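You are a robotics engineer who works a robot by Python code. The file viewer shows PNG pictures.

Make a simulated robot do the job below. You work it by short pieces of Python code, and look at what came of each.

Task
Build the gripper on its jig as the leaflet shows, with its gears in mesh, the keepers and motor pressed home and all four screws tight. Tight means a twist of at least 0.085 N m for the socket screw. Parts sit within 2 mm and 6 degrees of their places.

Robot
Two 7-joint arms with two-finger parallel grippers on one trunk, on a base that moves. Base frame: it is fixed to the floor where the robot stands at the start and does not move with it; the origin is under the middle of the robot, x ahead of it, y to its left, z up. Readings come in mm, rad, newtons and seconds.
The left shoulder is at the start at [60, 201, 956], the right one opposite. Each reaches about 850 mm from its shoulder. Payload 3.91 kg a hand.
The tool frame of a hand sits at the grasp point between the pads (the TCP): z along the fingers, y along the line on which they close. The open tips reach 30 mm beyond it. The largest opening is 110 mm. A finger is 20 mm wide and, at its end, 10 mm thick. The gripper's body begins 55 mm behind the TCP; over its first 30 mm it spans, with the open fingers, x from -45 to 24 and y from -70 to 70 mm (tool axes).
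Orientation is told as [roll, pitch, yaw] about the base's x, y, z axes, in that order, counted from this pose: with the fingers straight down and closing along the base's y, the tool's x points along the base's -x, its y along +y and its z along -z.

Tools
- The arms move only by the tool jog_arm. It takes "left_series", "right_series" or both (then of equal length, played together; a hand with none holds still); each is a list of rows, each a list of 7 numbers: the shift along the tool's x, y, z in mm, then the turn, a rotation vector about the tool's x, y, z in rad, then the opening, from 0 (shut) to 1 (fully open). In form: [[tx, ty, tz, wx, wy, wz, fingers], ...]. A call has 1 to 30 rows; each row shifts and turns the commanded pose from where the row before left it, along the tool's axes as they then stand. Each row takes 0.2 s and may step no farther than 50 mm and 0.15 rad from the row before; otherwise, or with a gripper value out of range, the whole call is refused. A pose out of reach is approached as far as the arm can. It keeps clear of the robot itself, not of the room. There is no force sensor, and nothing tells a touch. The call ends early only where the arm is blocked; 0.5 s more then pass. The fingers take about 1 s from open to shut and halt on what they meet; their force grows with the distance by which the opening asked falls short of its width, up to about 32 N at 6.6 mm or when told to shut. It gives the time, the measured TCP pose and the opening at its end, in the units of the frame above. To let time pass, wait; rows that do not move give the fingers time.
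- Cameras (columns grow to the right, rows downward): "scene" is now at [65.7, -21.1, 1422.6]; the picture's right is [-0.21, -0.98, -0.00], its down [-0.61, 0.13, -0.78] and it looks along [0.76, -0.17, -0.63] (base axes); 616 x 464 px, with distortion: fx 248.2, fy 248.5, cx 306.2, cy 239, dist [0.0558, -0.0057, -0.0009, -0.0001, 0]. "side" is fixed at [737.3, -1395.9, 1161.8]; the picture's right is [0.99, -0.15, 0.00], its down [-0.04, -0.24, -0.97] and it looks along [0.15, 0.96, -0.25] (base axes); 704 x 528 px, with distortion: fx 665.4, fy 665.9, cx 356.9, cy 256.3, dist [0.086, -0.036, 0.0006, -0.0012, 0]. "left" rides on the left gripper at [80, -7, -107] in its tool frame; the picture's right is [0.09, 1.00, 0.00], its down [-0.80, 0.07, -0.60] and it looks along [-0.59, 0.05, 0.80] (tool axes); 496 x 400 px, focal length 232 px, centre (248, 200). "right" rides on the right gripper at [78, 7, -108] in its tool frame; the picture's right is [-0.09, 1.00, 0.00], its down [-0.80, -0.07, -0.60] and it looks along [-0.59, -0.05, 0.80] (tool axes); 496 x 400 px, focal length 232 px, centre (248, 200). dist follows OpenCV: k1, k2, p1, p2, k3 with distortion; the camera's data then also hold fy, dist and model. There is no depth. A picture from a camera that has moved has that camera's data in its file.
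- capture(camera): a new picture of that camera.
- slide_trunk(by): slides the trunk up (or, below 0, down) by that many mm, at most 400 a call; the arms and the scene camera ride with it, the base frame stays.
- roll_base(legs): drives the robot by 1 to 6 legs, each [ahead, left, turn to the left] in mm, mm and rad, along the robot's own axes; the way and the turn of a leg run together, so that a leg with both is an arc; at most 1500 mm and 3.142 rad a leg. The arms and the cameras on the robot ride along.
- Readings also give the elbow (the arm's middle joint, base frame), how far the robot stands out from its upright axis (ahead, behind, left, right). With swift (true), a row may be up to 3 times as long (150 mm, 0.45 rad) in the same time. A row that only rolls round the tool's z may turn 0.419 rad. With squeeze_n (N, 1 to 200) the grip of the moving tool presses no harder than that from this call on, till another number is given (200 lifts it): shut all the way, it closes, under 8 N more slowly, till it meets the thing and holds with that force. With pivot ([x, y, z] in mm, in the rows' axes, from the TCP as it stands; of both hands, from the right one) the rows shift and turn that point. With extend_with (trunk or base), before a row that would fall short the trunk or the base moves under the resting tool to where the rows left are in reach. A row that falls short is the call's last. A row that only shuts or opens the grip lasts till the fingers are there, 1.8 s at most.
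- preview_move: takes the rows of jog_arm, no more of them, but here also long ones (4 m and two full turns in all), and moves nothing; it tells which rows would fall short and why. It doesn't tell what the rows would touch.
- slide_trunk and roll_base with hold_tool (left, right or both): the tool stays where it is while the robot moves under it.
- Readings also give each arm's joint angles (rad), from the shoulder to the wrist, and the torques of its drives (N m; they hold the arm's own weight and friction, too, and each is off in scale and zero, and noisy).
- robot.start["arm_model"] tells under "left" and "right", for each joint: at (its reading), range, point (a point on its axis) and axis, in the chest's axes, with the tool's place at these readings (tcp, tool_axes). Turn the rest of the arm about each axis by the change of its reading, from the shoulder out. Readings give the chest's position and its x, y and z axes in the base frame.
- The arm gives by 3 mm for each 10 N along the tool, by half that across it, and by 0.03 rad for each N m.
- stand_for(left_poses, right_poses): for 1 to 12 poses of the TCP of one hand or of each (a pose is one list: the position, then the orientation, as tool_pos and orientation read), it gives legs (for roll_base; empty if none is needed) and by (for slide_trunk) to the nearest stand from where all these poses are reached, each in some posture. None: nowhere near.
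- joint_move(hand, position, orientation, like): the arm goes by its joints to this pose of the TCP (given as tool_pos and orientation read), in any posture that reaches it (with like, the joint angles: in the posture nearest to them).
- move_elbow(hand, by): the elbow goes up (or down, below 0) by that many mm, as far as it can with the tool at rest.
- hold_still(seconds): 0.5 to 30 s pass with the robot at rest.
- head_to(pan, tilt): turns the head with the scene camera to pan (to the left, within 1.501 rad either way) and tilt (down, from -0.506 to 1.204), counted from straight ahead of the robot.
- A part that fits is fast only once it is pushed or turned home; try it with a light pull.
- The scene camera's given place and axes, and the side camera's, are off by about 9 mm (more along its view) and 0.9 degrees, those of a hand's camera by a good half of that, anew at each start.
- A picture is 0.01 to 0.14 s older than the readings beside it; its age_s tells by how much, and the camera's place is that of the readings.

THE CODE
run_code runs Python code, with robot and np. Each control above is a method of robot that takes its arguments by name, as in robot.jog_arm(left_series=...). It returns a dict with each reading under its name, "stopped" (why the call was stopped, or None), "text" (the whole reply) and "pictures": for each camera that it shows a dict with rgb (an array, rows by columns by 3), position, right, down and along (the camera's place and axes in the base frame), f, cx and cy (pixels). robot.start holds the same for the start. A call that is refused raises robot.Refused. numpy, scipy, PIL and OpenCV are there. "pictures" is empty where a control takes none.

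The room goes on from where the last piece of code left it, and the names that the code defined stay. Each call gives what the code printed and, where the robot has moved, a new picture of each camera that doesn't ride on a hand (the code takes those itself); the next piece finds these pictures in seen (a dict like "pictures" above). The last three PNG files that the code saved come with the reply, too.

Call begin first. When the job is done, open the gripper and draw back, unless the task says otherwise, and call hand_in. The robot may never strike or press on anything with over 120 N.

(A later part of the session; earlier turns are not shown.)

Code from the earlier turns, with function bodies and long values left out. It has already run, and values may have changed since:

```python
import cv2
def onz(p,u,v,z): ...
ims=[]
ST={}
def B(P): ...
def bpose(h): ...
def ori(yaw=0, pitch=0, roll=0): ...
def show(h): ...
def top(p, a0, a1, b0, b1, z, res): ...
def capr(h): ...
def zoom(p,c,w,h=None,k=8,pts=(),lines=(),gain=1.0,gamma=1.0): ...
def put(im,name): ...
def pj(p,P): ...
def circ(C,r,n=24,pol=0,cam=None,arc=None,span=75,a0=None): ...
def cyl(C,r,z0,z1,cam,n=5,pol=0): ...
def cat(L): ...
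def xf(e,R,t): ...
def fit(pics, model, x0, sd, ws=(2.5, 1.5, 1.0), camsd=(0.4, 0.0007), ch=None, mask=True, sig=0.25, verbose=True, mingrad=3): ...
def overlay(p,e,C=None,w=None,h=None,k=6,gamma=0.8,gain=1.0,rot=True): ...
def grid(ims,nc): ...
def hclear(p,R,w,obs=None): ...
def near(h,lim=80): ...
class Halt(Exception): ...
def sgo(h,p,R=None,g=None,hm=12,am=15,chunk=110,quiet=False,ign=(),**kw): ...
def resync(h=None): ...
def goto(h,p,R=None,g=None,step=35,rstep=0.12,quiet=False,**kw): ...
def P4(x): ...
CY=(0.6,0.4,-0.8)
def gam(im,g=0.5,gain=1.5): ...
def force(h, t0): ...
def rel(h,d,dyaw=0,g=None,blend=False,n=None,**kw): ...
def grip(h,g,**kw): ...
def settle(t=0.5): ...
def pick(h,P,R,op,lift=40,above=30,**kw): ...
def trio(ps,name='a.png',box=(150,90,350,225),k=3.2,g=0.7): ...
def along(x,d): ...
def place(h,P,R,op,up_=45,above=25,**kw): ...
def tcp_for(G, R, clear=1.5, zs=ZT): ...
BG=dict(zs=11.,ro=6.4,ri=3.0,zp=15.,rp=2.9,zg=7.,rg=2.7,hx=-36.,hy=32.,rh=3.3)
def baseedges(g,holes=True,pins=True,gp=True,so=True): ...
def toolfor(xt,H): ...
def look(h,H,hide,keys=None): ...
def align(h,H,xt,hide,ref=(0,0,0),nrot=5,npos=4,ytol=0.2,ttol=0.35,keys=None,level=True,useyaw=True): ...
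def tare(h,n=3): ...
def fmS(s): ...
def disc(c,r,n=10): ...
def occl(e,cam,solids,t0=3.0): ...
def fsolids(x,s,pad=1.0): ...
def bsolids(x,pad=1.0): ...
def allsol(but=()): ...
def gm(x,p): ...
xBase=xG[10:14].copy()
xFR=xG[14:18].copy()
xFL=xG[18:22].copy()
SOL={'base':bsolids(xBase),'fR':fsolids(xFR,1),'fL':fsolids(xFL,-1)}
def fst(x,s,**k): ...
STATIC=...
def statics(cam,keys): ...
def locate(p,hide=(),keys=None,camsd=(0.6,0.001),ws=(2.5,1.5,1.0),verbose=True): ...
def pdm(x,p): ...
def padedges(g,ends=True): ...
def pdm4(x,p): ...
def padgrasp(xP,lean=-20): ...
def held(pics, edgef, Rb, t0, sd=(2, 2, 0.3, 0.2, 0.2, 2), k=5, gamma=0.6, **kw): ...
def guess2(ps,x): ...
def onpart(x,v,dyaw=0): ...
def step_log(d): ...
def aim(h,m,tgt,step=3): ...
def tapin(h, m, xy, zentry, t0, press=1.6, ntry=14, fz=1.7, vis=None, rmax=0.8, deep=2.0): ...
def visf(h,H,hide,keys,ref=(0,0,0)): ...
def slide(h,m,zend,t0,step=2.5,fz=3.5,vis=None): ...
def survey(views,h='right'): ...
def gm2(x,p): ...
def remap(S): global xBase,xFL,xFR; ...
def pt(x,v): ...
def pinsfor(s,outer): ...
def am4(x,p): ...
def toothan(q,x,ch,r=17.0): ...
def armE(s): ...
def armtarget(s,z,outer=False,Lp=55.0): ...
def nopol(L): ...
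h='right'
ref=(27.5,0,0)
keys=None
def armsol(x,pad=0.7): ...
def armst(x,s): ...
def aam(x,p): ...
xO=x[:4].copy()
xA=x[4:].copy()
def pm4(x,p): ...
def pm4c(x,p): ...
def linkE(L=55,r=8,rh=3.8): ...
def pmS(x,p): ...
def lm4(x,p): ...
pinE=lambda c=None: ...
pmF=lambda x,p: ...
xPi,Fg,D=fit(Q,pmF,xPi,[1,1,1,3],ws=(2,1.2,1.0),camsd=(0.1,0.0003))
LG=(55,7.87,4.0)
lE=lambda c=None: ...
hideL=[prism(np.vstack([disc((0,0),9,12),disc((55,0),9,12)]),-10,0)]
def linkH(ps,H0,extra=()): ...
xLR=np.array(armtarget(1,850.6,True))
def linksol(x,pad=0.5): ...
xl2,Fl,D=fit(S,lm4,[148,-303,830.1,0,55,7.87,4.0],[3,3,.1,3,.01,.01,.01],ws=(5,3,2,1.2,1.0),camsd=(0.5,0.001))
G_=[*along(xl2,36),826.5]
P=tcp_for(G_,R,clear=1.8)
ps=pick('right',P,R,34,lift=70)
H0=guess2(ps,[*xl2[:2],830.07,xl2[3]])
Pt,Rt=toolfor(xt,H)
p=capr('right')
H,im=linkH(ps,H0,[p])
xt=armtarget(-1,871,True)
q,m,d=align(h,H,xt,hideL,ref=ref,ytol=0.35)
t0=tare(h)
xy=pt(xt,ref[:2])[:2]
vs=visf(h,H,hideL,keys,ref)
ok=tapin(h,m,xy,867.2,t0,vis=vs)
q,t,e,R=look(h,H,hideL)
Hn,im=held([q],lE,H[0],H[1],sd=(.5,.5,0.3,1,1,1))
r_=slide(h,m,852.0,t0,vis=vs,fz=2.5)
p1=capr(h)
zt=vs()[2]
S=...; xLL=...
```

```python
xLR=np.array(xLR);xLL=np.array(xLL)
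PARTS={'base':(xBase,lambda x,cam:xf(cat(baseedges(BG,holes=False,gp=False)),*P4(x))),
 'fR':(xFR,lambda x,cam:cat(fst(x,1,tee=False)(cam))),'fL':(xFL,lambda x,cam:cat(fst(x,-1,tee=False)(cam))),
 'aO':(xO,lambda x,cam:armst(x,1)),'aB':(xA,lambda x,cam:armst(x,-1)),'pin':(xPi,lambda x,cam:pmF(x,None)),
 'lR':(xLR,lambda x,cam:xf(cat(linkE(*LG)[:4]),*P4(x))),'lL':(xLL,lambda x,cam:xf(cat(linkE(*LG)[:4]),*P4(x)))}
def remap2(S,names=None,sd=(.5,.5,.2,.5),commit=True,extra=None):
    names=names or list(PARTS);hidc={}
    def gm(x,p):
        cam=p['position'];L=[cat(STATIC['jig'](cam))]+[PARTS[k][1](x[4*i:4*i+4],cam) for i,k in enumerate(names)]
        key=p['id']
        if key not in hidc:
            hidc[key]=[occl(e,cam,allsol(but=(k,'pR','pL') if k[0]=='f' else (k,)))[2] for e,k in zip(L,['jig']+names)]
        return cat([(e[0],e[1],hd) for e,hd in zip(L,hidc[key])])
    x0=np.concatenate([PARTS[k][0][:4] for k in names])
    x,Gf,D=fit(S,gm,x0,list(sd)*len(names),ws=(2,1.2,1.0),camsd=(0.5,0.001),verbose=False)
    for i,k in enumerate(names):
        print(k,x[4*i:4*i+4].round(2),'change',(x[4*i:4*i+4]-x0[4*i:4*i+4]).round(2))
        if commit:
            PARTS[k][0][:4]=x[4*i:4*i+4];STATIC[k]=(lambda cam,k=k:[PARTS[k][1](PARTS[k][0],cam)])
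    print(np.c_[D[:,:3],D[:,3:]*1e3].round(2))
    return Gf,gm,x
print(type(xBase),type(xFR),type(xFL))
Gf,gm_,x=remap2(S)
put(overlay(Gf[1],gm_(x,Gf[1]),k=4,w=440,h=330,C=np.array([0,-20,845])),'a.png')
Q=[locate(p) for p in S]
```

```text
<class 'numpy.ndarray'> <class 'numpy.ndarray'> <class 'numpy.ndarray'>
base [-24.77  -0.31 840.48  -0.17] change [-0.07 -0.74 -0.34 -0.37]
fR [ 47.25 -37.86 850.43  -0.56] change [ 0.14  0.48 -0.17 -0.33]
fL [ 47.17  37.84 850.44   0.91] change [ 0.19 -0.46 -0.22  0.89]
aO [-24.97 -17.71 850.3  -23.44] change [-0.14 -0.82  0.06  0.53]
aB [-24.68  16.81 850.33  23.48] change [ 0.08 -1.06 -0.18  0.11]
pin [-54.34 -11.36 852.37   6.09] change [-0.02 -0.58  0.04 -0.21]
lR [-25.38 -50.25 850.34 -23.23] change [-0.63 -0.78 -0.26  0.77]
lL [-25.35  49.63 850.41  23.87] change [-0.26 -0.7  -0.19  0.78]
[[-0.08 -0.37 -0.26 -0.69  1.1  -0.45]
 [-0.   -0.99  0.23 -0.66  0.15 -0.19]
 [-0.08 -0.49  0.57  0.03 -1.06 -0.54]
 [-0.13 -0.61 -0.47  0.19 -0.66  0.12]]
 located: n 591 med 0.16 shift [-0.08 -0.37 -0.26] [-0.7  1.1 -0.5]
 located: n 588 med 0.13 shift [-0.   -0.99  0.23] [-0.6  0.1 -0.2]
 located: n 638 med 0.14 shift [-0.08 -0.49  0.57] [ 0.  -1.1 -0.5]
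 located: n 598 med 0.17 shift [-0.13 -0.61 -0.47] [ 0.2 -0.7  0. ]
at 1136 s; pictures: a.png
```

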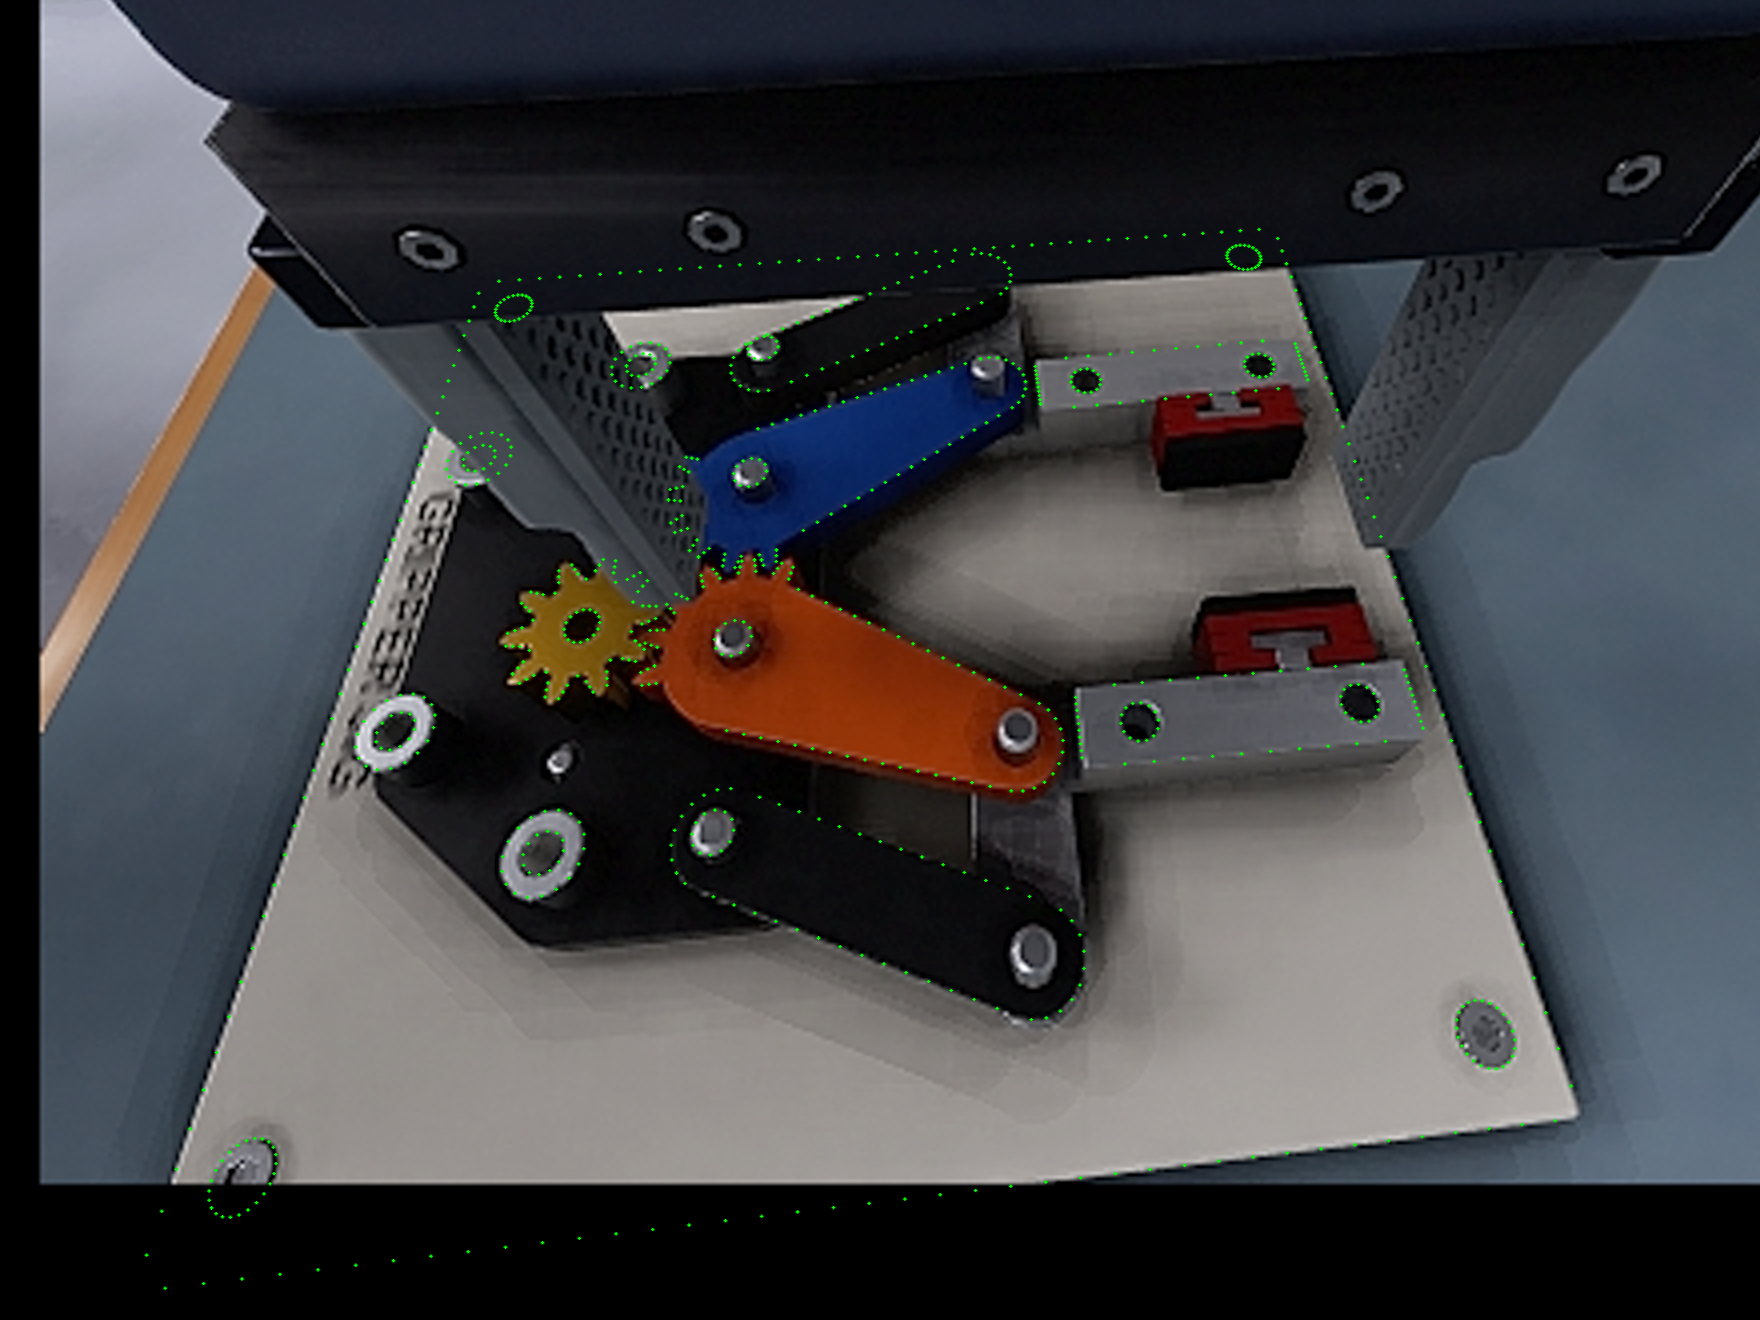

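```python
SOL['aO']=armsol(xO);SOL['aB']=armsol(xA);SOL['lR']=linksol(xLR);SOL['lL']=linksol(xLL);SOL['base']=bsolids(xBase);SOL['fR']=fsolids(xFR,1);SOL['fL']=fsolids(xFL,-1)
sgo('right',[0,-60,990],ori(0,0),quiet=True);sgo('right',[-60,-330,1040],ori(0,0))
h='left';resync('left');show('left')
KP=np.array([(-147,185),(-164,302),(-144,477),(-87,498)],float)
SK={}
SK[0]=survey([((-140,185,900),ori(0,0)),((-140,185,880),ori(0,25)),((-140,185,885),ori(-70,0))],h='left');near('left')
put(grid([gam(np.rot90(zoom(f,pj(f,np.array([*KP[0],825])),70,70,k=9),2),0.7,1.3) for f in SK[0]],3),'a.png')
```

```text
right p [ -58.68 -331.47 1039.1 ] yaw,pitch,roll [0.13 0.34 0.23] w 110.0 q [0.066, 0.115, -0.044, 1.819, -0.367, 1.187, 0.019]
 arm {} hand {} elbow [-351. -339. 1360.] chest z 1044.7
left p [-129.28  279.3  1019.2 ] yaw,pitch,roll [-0.15 -0.06  0.06] w 41.5 q [-0.511, -0.077, -0.599, 2.079, -0.436, 1.131, 0.101]
Traceback (most recent call last):
  File "code124", line 6, in <module>
    SK[0]=survey([((-140,185,900),ori(0,0)),((-140,185,880),ori(0,25)),((-140,185,885),ori(-70,0))],h='left');near('left')
          ~~~~~~^^^^^^^^^^^^^^^^^^^^^^^^^^^^^^^^^^^^^^^^^^^^^^^^^^^^^^^^^^^^^^^^^^^^^^^^^^^^^^^^^^^^^^^^^^^^^
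  File "code93", line 3, in survey
    for P,R in views: sgo(h,P,R,g=1.0,quiet=True);settle();S.append(capr(h))
                      ~~~^^^^^^^^^^^^^^^^^^^^^^^^
  File "code42", line 12, in sgo
    if e>1 or min(c.values())<am: raise Halt(f'arm {i}/{n} err {e} {c} {q}')
                                  ^^^^^^^^^^^^^^^^^^^^^^^^^^^^^^^^^^^^^^^^^^
Halt: arm 1/1 err 9.145242900608448 {'leaflet': np.float64(153.6), 'leafsup': np.float64(136.5), 'wall': np.float64(618.2), 'panel': np.float64(587.1), 'key': np.float64(578.4), 'motor': np.float64(501.0), 'foot': np.float64(161.0)} [-0.751  0.397 -0.804  2.603 -2.812  0.179  2.78 ]
at 1144 s; pictures: scene, side
```

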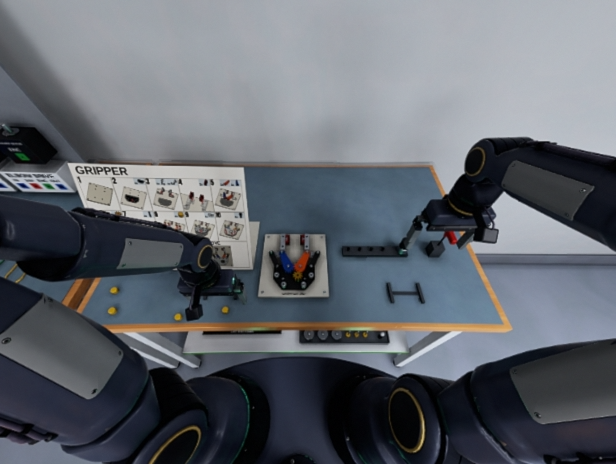

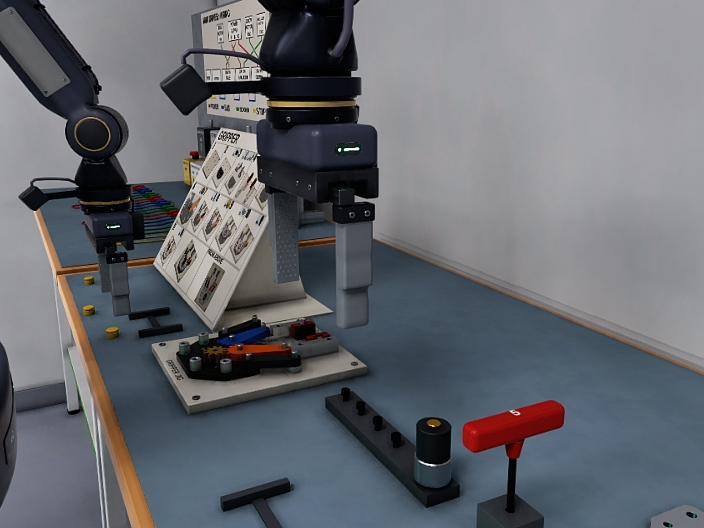

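```python
show('left');p0=capr('left')
SK[0]=[p0]+survey([((-165,185,875),ori(0,0)),((-145,185,880),ori(60,0))],h='left');near('left');show('left')
put(grid([gam(np.rot90(zoom(f,pj(f,np.array([*KP[0],825])),70,70,k=9),2),0.7,1.3) for f in SK[0]],3),'a.png')
```

```text
left p [-138.92  183.92  899.7 ] yaw,pitch,roll [-0.1  -0.   -0.29] w 109.9 q [-0.586, 0.316, -0.588, 2.335, -0.323, 0.571, 0.297]
 arm {} hand {'leaflet': 65.4, 'leafsup': 74.8, 'foot': 65.2} elbow [-280.  187. 1368.] chest z 1046.1
left p [-144.58  184.02  879.8 ] yaw,pitch,roll [59.89 -0.06  0.11] w 109.9 q [-0.771, 0.463, -0.843, 2.365, -0.024, 0.45, 1.056]
at 1149 s; pictures: scene, side, a.png
```

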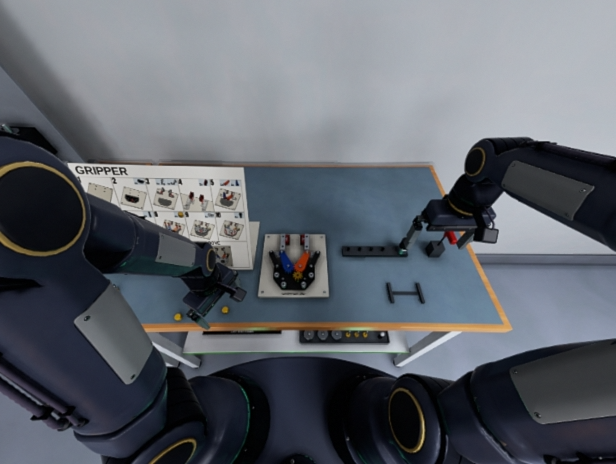

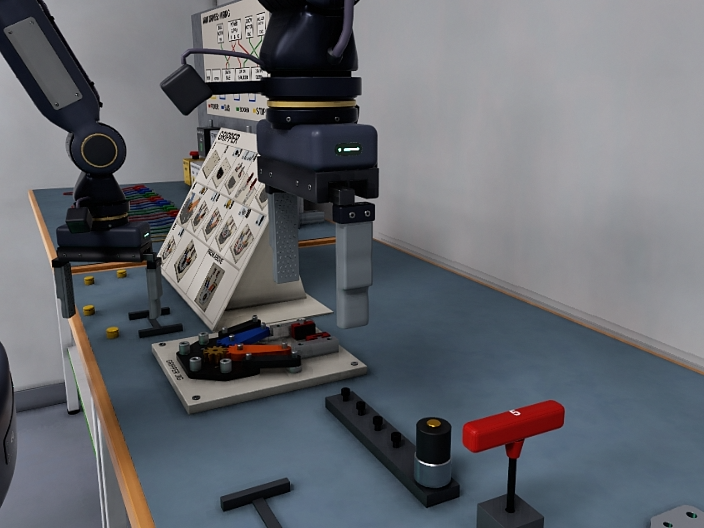

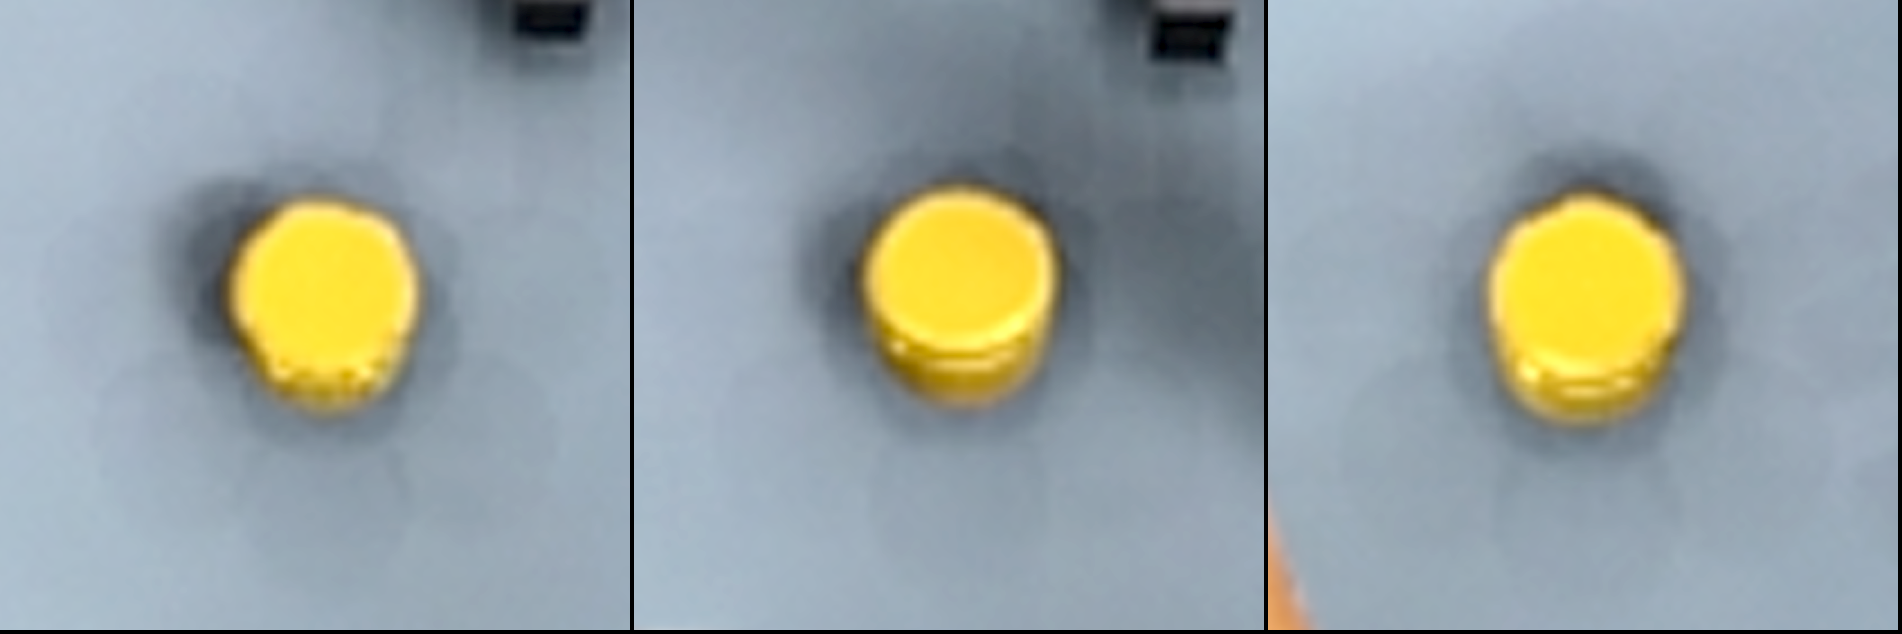

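```python
def keepE(cam,r=7.5,hh=10,ch=0.5,pol=-1,sides=True):
    # origin: centre of the top
    L=[circ([0,0,-ch],r,13,pol,cam,'far',75),circ([0,0,-hh+0.2],r,13,pol,cam,'near',70)]
    if sides: L.append(cyl([0,0],r,-hh+1,-1.5,cam,3,pol))
    return L
def km(x,p):
    t=np.array([x[0],x[1],820+x[2]]);return xf(cat(keepE(p['position']-t,x[3],x[2])),np.eye(3),t)
def yblob(p,guess,z=826,w=40):
    uv=pj(p,np.array([*guess,z]));im=p['rgb'].astype(float);y=im[...,0]*.6+im[...,1]*.4-im[...,2]
    m=(y>45)&(im[...,1]>0.62*im[...,0]);n,lab,st,cen=cv2.connectedComponentsWithStats(m.astype(np.uint8))
    c=[(np.linalg.norm(cen[i]-uv),i) for i in range(1,n) if 40<st[i,4]<2500];d,i=min(c)
    return B(onz(p,*cen[i],z)) if False else onz(p,*cen[i],z)
for f in SK[0]: print(yblob(f,KP[0]))
g=np.mean([yblob(f,KP[0])[:2] for f in SK[0]],0)
xk,Fk,D=fit(SK[0],km,[*g,10,7.5],[2,2,2,1],ws=(3,2,1.2),ch=CY,camsd=(0.8,0.002))
put(grid([overlay(f,km(xk,f),k=9,w=50,h=50,gamma=1) for f in Fk],3),'a.png')
KP[0]=xk[:2]
sgo('left',[-145,185,910],ori(0,0),quiet=True)
for i in(1,2,3):
    SK[i]=survey([((KP[i][0]-5,KP[i][1],895),ori(0,0))],h='left');near('left')
    KP[i]=yblob(SK[i][0],KP[i])[:2];print(i,KP[i])
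put(grid([gam(np.rot90(zoom(SK[i][0],pj(SK[i][0],np.array([*KP[i],825])),70,70,k=9),2),1,1) for i in(1,2,3)],3),'b.png')
```

```text
[-146.574  183.645  826.   ]
[-145.524  183.637  826.   ]
[-146.544  184.313  826.   ]
fit n 96 med 0.169 inl 0.82 
 x [-146.34  183.71   11.06    7.83] 
 sd [0.49 0.46 0.31 0.06]
 arm {} hand {} elbow [-336.  277. 1366.] chest z 1046.1
1 [-163.305  303.245]
 arm {} hand {} elbow [-285.  318. 1337.] chest z 1044.6
2 [-143.874  477.293]
 arm {'leafsup': 63.7} hand {'leaflet': 70.1, 'leafsup': 54.0, 'foot': 70.4} elbow [-239.  326. 1312.] chest z 1044.4
3 [-86.051 497.59 ]
at 1157 s; pictures: scene, side, a.png, b.png
```

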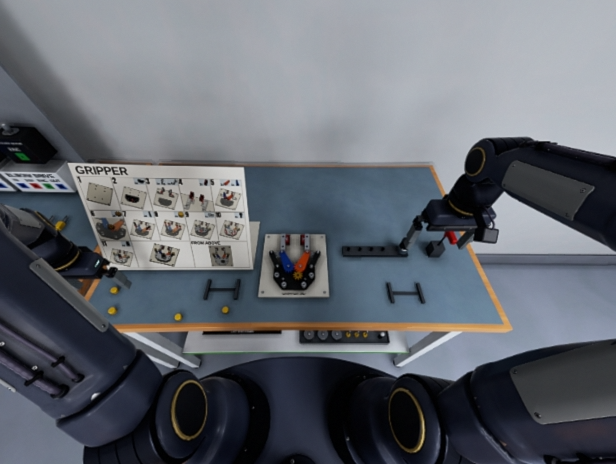

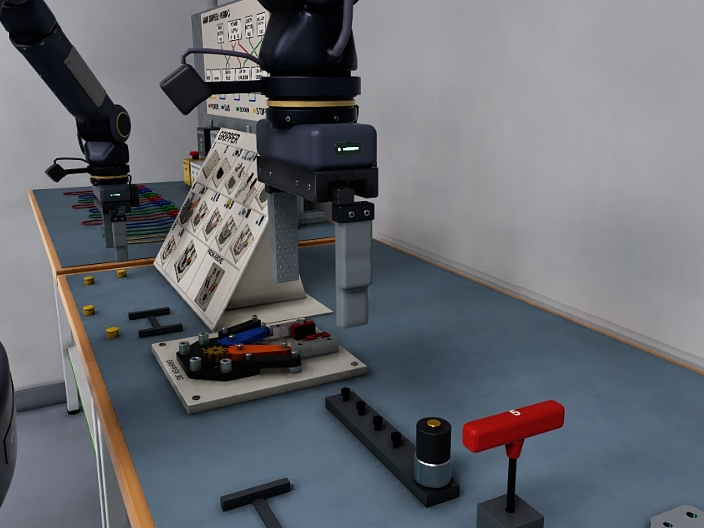

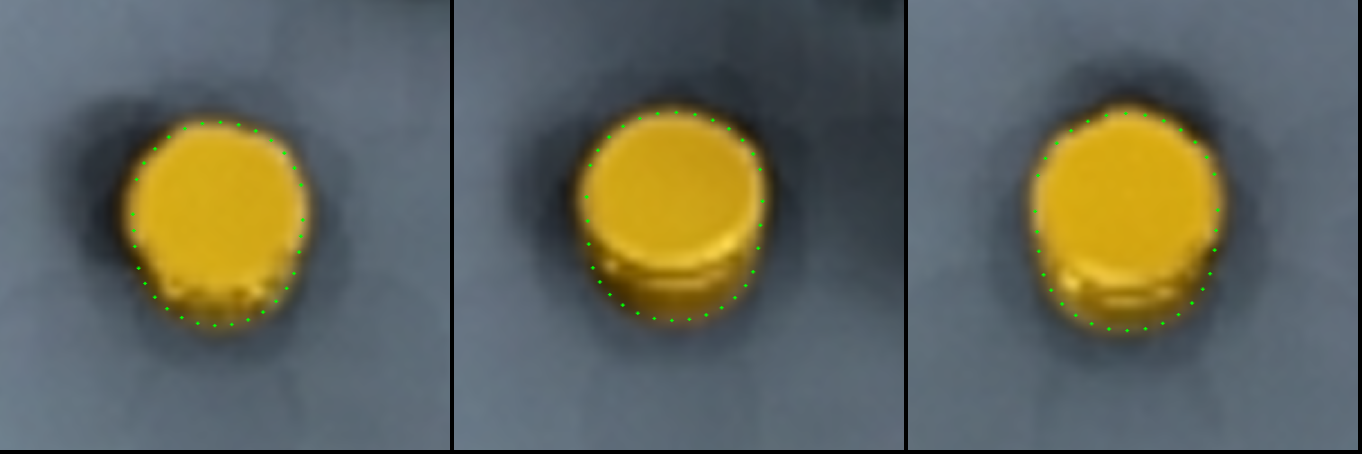

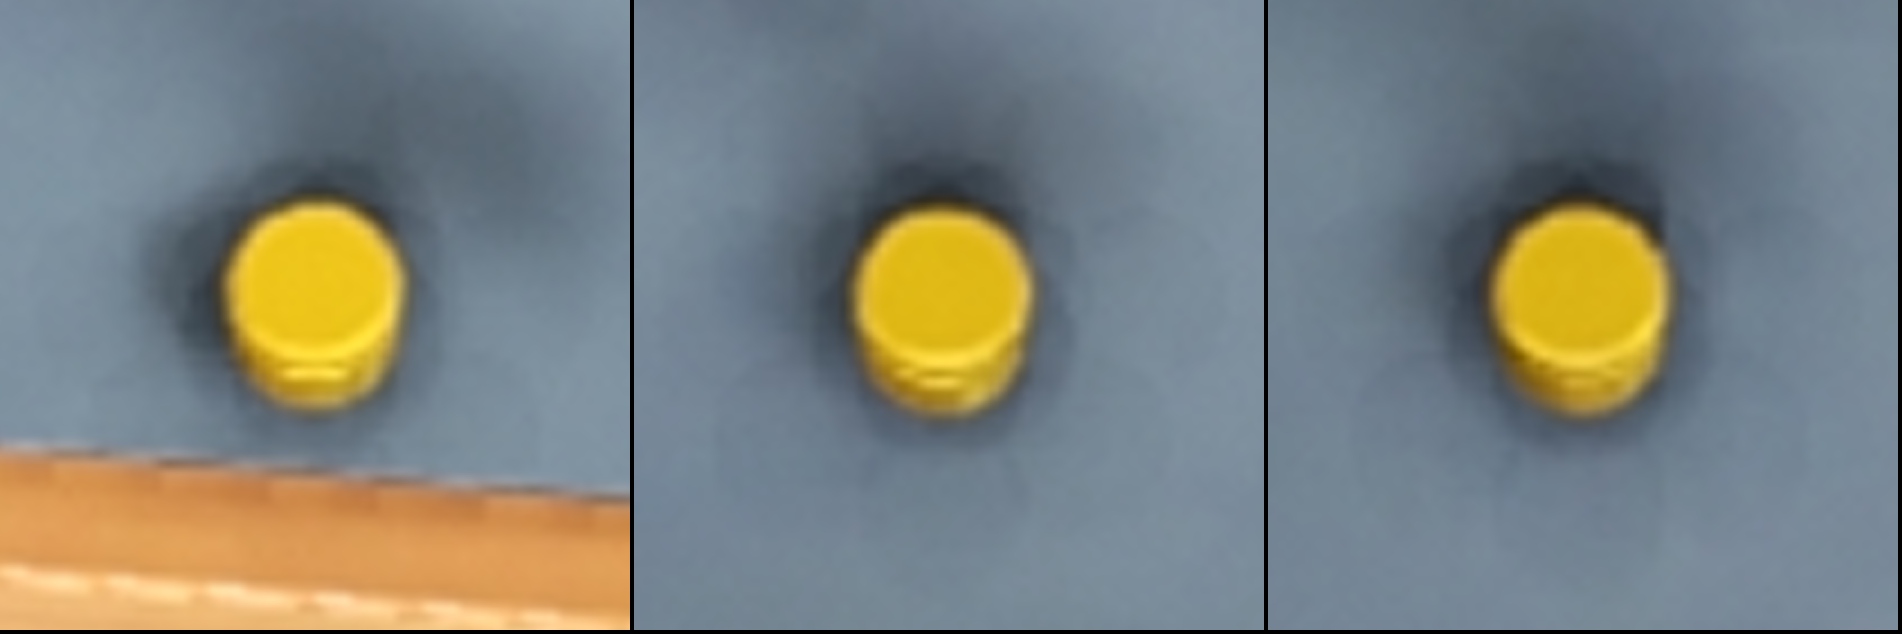

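```python
STG=[(-143,-55),(-143,-8),(-143,39),(-143,86)]
def stage(i,j):
    h='left';p0=bpose(h)[0]
    sgo(h,[*KP[i],900],ori(0,0),g=38/110,quiet=True)
    ps=pick(h,[*KP[i],853],ori(0,0),38,lift=50)
    if not 12<ST['left_width']<18: raise Halt('no keeper')
    sgo(h,[-143,KP[i][1]-10,905],ori(0,0),quiet=True);sgo(h,[*STG[j],905],ori(0,0),quiet=True)
    p=place(h,[*STG[j],853],ori(0,0),27,up_=50)
    return [ps[0],ps[2],p]
o=stage(3,0);trio(o,box=(170,80,330,230),k=3.8,g=1)
```

```text
width 14.9 f [ 0.1 -0.  -0.8] dev [0.8 0.6 0.1]
 arm {'leaflet': 68.8, 'leafsup': 54.2} hand {'leaflet': 52.4, 'leafsup': 46.5, 'foot': 51.3} elbow [-218.  337. 1292.] chest z 1044.4
lifted, width 14.9
contact at cmd z 851.95 [-0.3  0.2  5.2]
 arm {} hand {} elbow [-285.   86. 1350.] chest z 1044.7
at 1179 s; pictures: scene, side, a.png
```

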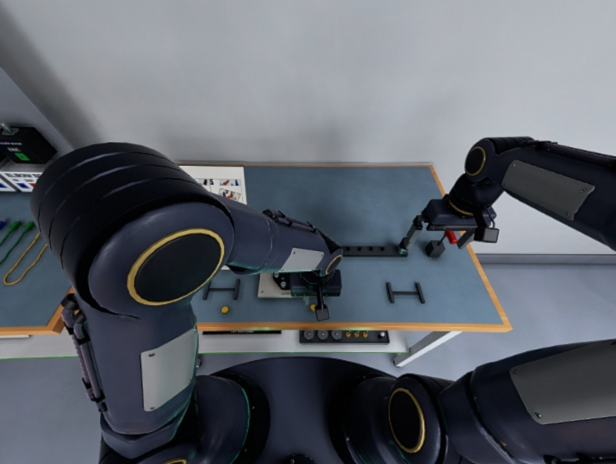

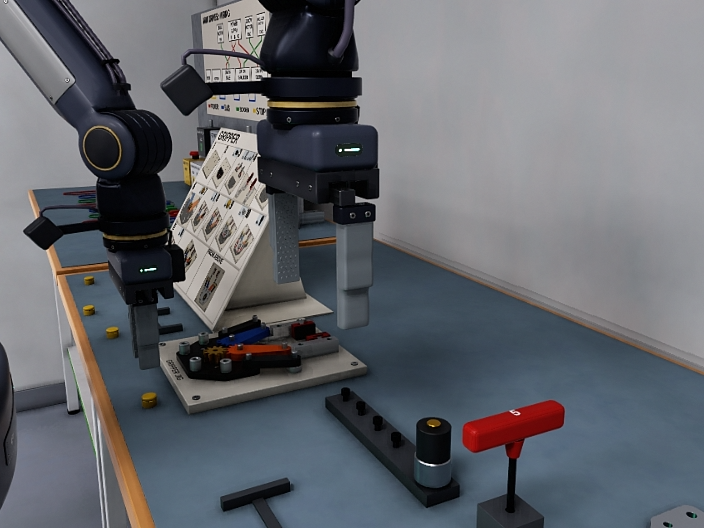

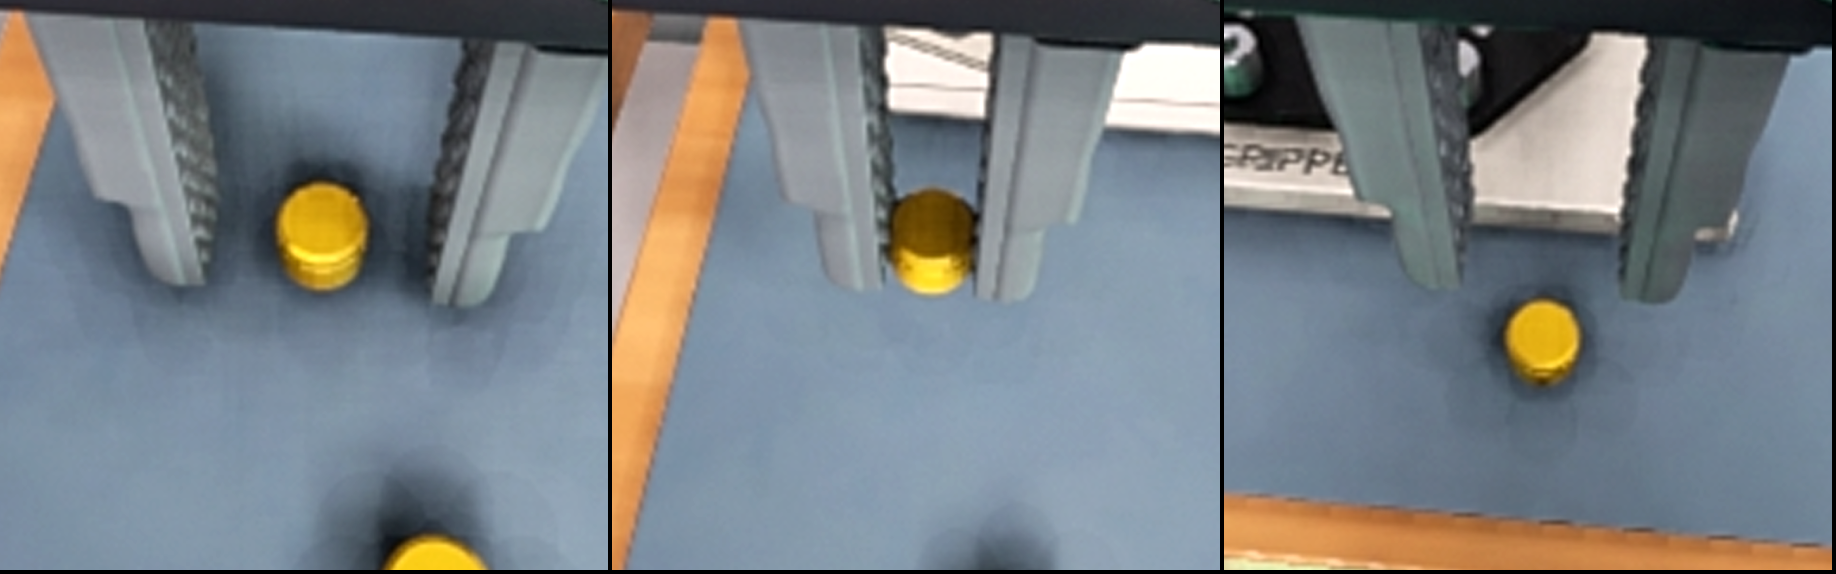

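```python
O=[]
for i,j in((2,1),(1,2),(0,3)):
    O.append(stage(i,j)[2])
trio(O,box=(150,40,350,230),k=3.2,g=1)
sgo('left',[-143,120,960],ori(0,0),quiet=True);sgo('left',[-130,330,1030],ori(0,0))
```

```text
width 14.8 f [ 0.2 -0.1 -0.6] dev [ 0.1 -1.2 -0.2]
 arm {} hand {} elbow [-249.  332. 1312.] chest z 1045.7
lifted, width 14.8
contact at cmd z 851.5 [0.4 0.6 3.2]
 arm {} hand {} elbow [-282.  116. 1362.] chest z 1044.8
width 14.9 f [ 0.6 -0.   1.2] dev [ 0.4 -0.2  0.4]
 arm {} hand {} elbow [-271.  275. 1346.] chest z 1044.8
lifted, width 14.9
contact at cmd z 857.06 [-0.2  0.2  2.4]
 arm {} hand {} elbow [-293.  147. 1368.] chest z 1046.3
width 14.6 f [-0.2 -0.6 -0.5] dev [ 1.3  0.  -0.5]
 arm {} hand {} elbow [-247.  205. 1354.] chest z 1045.6
lifted, width 14.6
contact at cmd z 856.95 [-0.2  1.   2.5]
 arm {} hand {} elbow [-296.  174. 1370.] chest z 1045.6
left p [-130.64  329.97 1031.5 ] yaw,pitch,roll [-0.1   0.11 -0.11] w 27.0 q [-0.707, -0.127, -0.909, 1.993, -0.476, 1.192, -0.028]
 arm {} hand {} elbow [-421.  326. 1351.] chest z 1045.5
at 1246 s; pictures: scene, side, a.png
```

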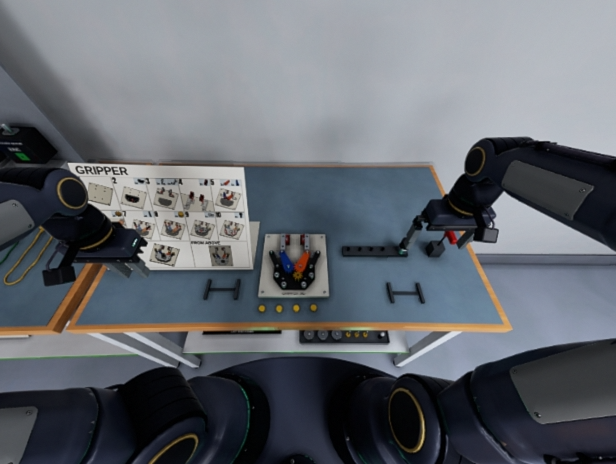

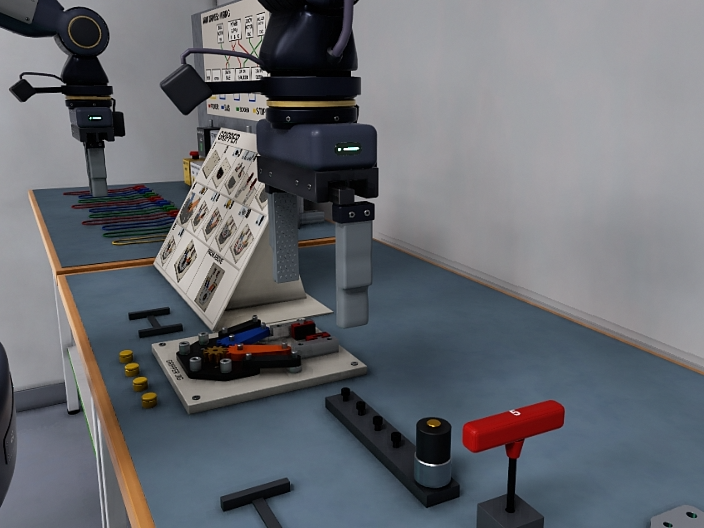

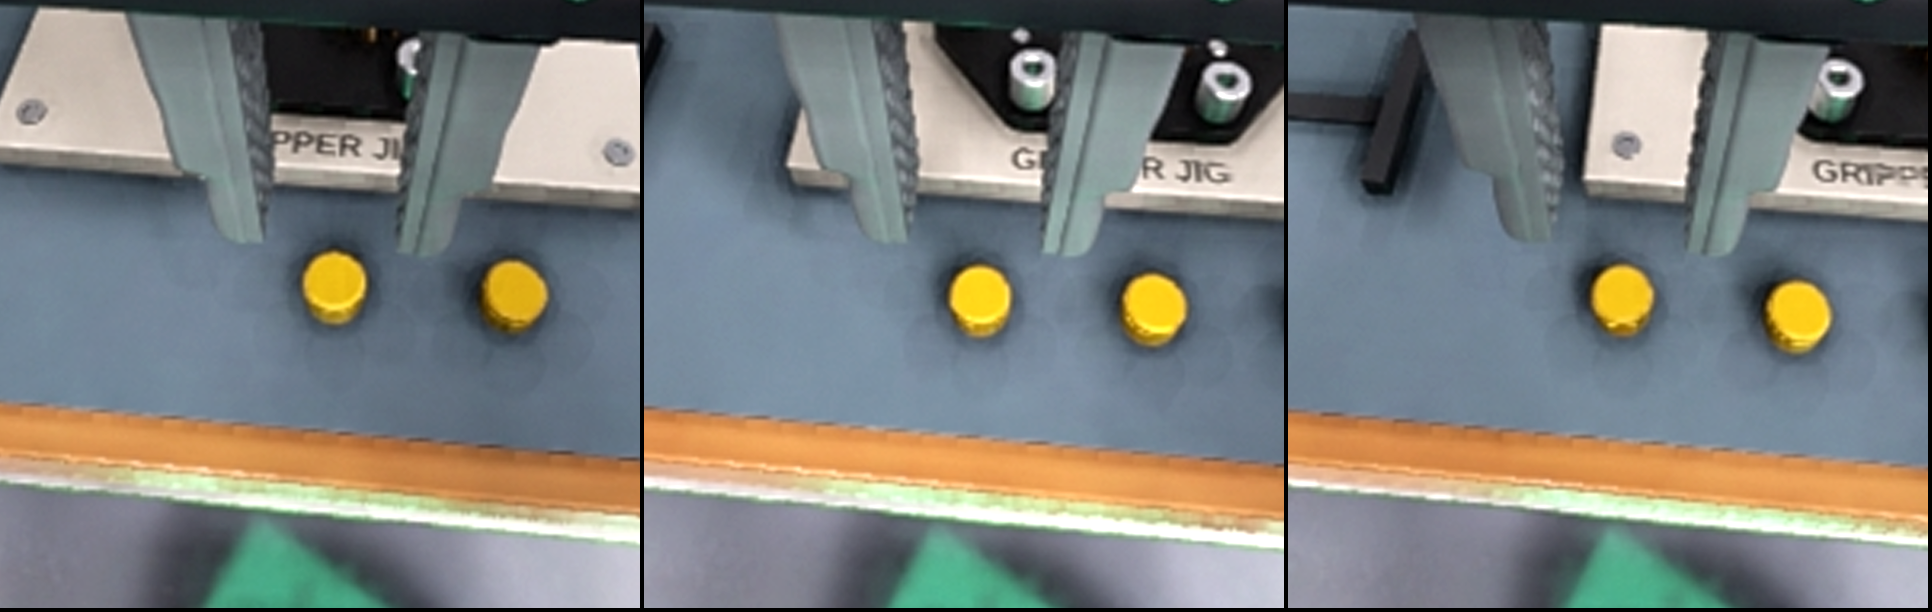

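```python
h='right'
sgo(h,[-40,-100,960],ori(0,0),quiet=True)
S=survey([((55,-55,895),ori(0,-15)),((60,25,905),ori(20,-10)),((25,30,900),ori(90,0)),((25,-45,895),ori(90,5)),((25,-50,900),ori(-60,0))])
Gf,gm_,x=remap2(S)
FP=lambda:[pt(xx,(-21.7,-s_*y))[:2] for xx,s_,y in((xFR,1,33.5),(xFR,1,1),(xFL,-1,1),(xFL,-1,33.5))]
print(np.round(FP(),2))
def fpE(c,z,r,cam): return circ([c[0],c[1],z-0.7],r,12,-1)
ims=[]
for f in Gf:
    for c in FP():
        ims.append(overlay(f,fpE(c,857.5,3.25,f['position']),C=np.array([*c,856]),w=26,h=26,k=9,gamma=0.7))
put(grid(ims,8),'a.png')
```

```text
Traceback (most recent call last):
  File "code129", line 3, in <module>
    S=survey([((55,-55,895),ori(0,-15)),((60,25,905),ori(20,-10)),((25,30,900),ori(90,0)),((25,-45,895),ori(90,5)),((25,-50,900),ori(-60,0))])
  File "code93", line 3, in survey
    for P,R in views: sgo(h,P,R,g=1.0,quiet=True);settle();S.append(capr(h))
                      ~~~^^^^^^^^^^^^^^^^^^^^^^^^
  File "code42", line 7, in sgo
    if min(c.values())<hm: raise Halt(f'hand {t} {c}')
                           ^^^^^^^^^^^^^^^^^^^^^^^^^^^
Halt: hand 0.09090909090909091 {'leaflet': 9.3, 'leafsup': 92.1, 'wall': 349.6, 'panel': 626.3, 'key': 375.0, 'motor': 278.6, 'foot': 63.3}
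at 1253 s; pictures: scene, side
```

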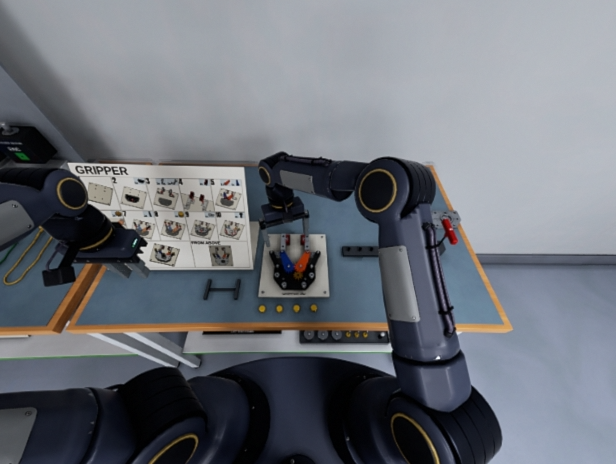

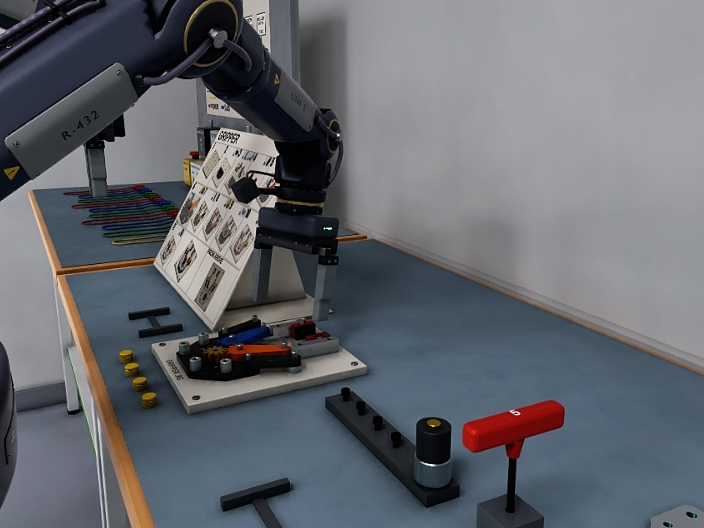

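```python
S=[capr(h)]
goto(h,[55,0,905],ori(20,-10),quiet=True)
S+=survey([((50,-55,895),ori(0,-15)),((25,-50,900),ori(-60,0)),((25,-45,895),ori(90,5)),((25,35,900),ori(90,0))])
Gf,gm_,x=remap2(S)
FP=lambda:[pt(xx,(-21.7,-s_*y))[:2] for xx,s_,y in((xFR,1,33.5),(xFR,1,1),(xFL,-1,1),(xFL,-1,33.5))]
print(np.round(FP(),2))
def fpE(c,z,r,cam): return circ([c[0],c[1],z-0.7],r,12,-1)
ims=[]
for f in Gf:
    for c in FP():
        ims.append(overlay(f,fpE(c,857.5,3.25,f['position']),C=np.array([*c,856]),w=26,h=26,k=9,gamma=0.7))
put(grid(ims,8),'a.png')
```

```text
base [-24.51  -0.44 840.66  -0.17] change [ 0.26 -0.13  0.18 -0.  ]
fR [ 47.38 -37.95 850.29  -0.56] change [ 0.12 -0.08 -0.14  0.01]
fL [ 47.23  37.81 850.43   0.96] change [ 0.06 -0.03 -0.01  0.05]
aO [-24.93 -17.79 850.29 -23.43] change [ 0.04 -0.08 -0.01  0.02]
aB [-24.6   16.71 850.36  23.56] change [ 0.08 -0.1   0.03  0.08]
pin [-54.3  -11.47 852.32   6.17] change [ 0.04 -0.11 -0.05  0.08]
lR [-25.4  -50.39 850.28 -23.02] change [-0.02 -0.13 -0.06  0.21]
lL [-25.2   49.71 850.08  23.94] change [ 0.15  0.08 -0.33  0.07]
[[ 0.16 -1.01 -0.93 -0.03  0.38  0.1 ]
 [-0.46  0.29 -0.79  0.38  0.14  0.4 ]
 [ 0.71  0.32 -0.17 -0.39  0.21 -0.71]
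 [ 0.7  -1.19 -0.06 -1.42  0.72 -1.18]
 [-0.89 -0.53 -0.34  1.03  1.19  0.37]]
[[ 25.35 -71.23]
 [ 25.67 -38.74]
 [ 25.52  38.45]
 [ 24.97  70.94]]
at 1267 s; pictures: scene, side, a.png
```

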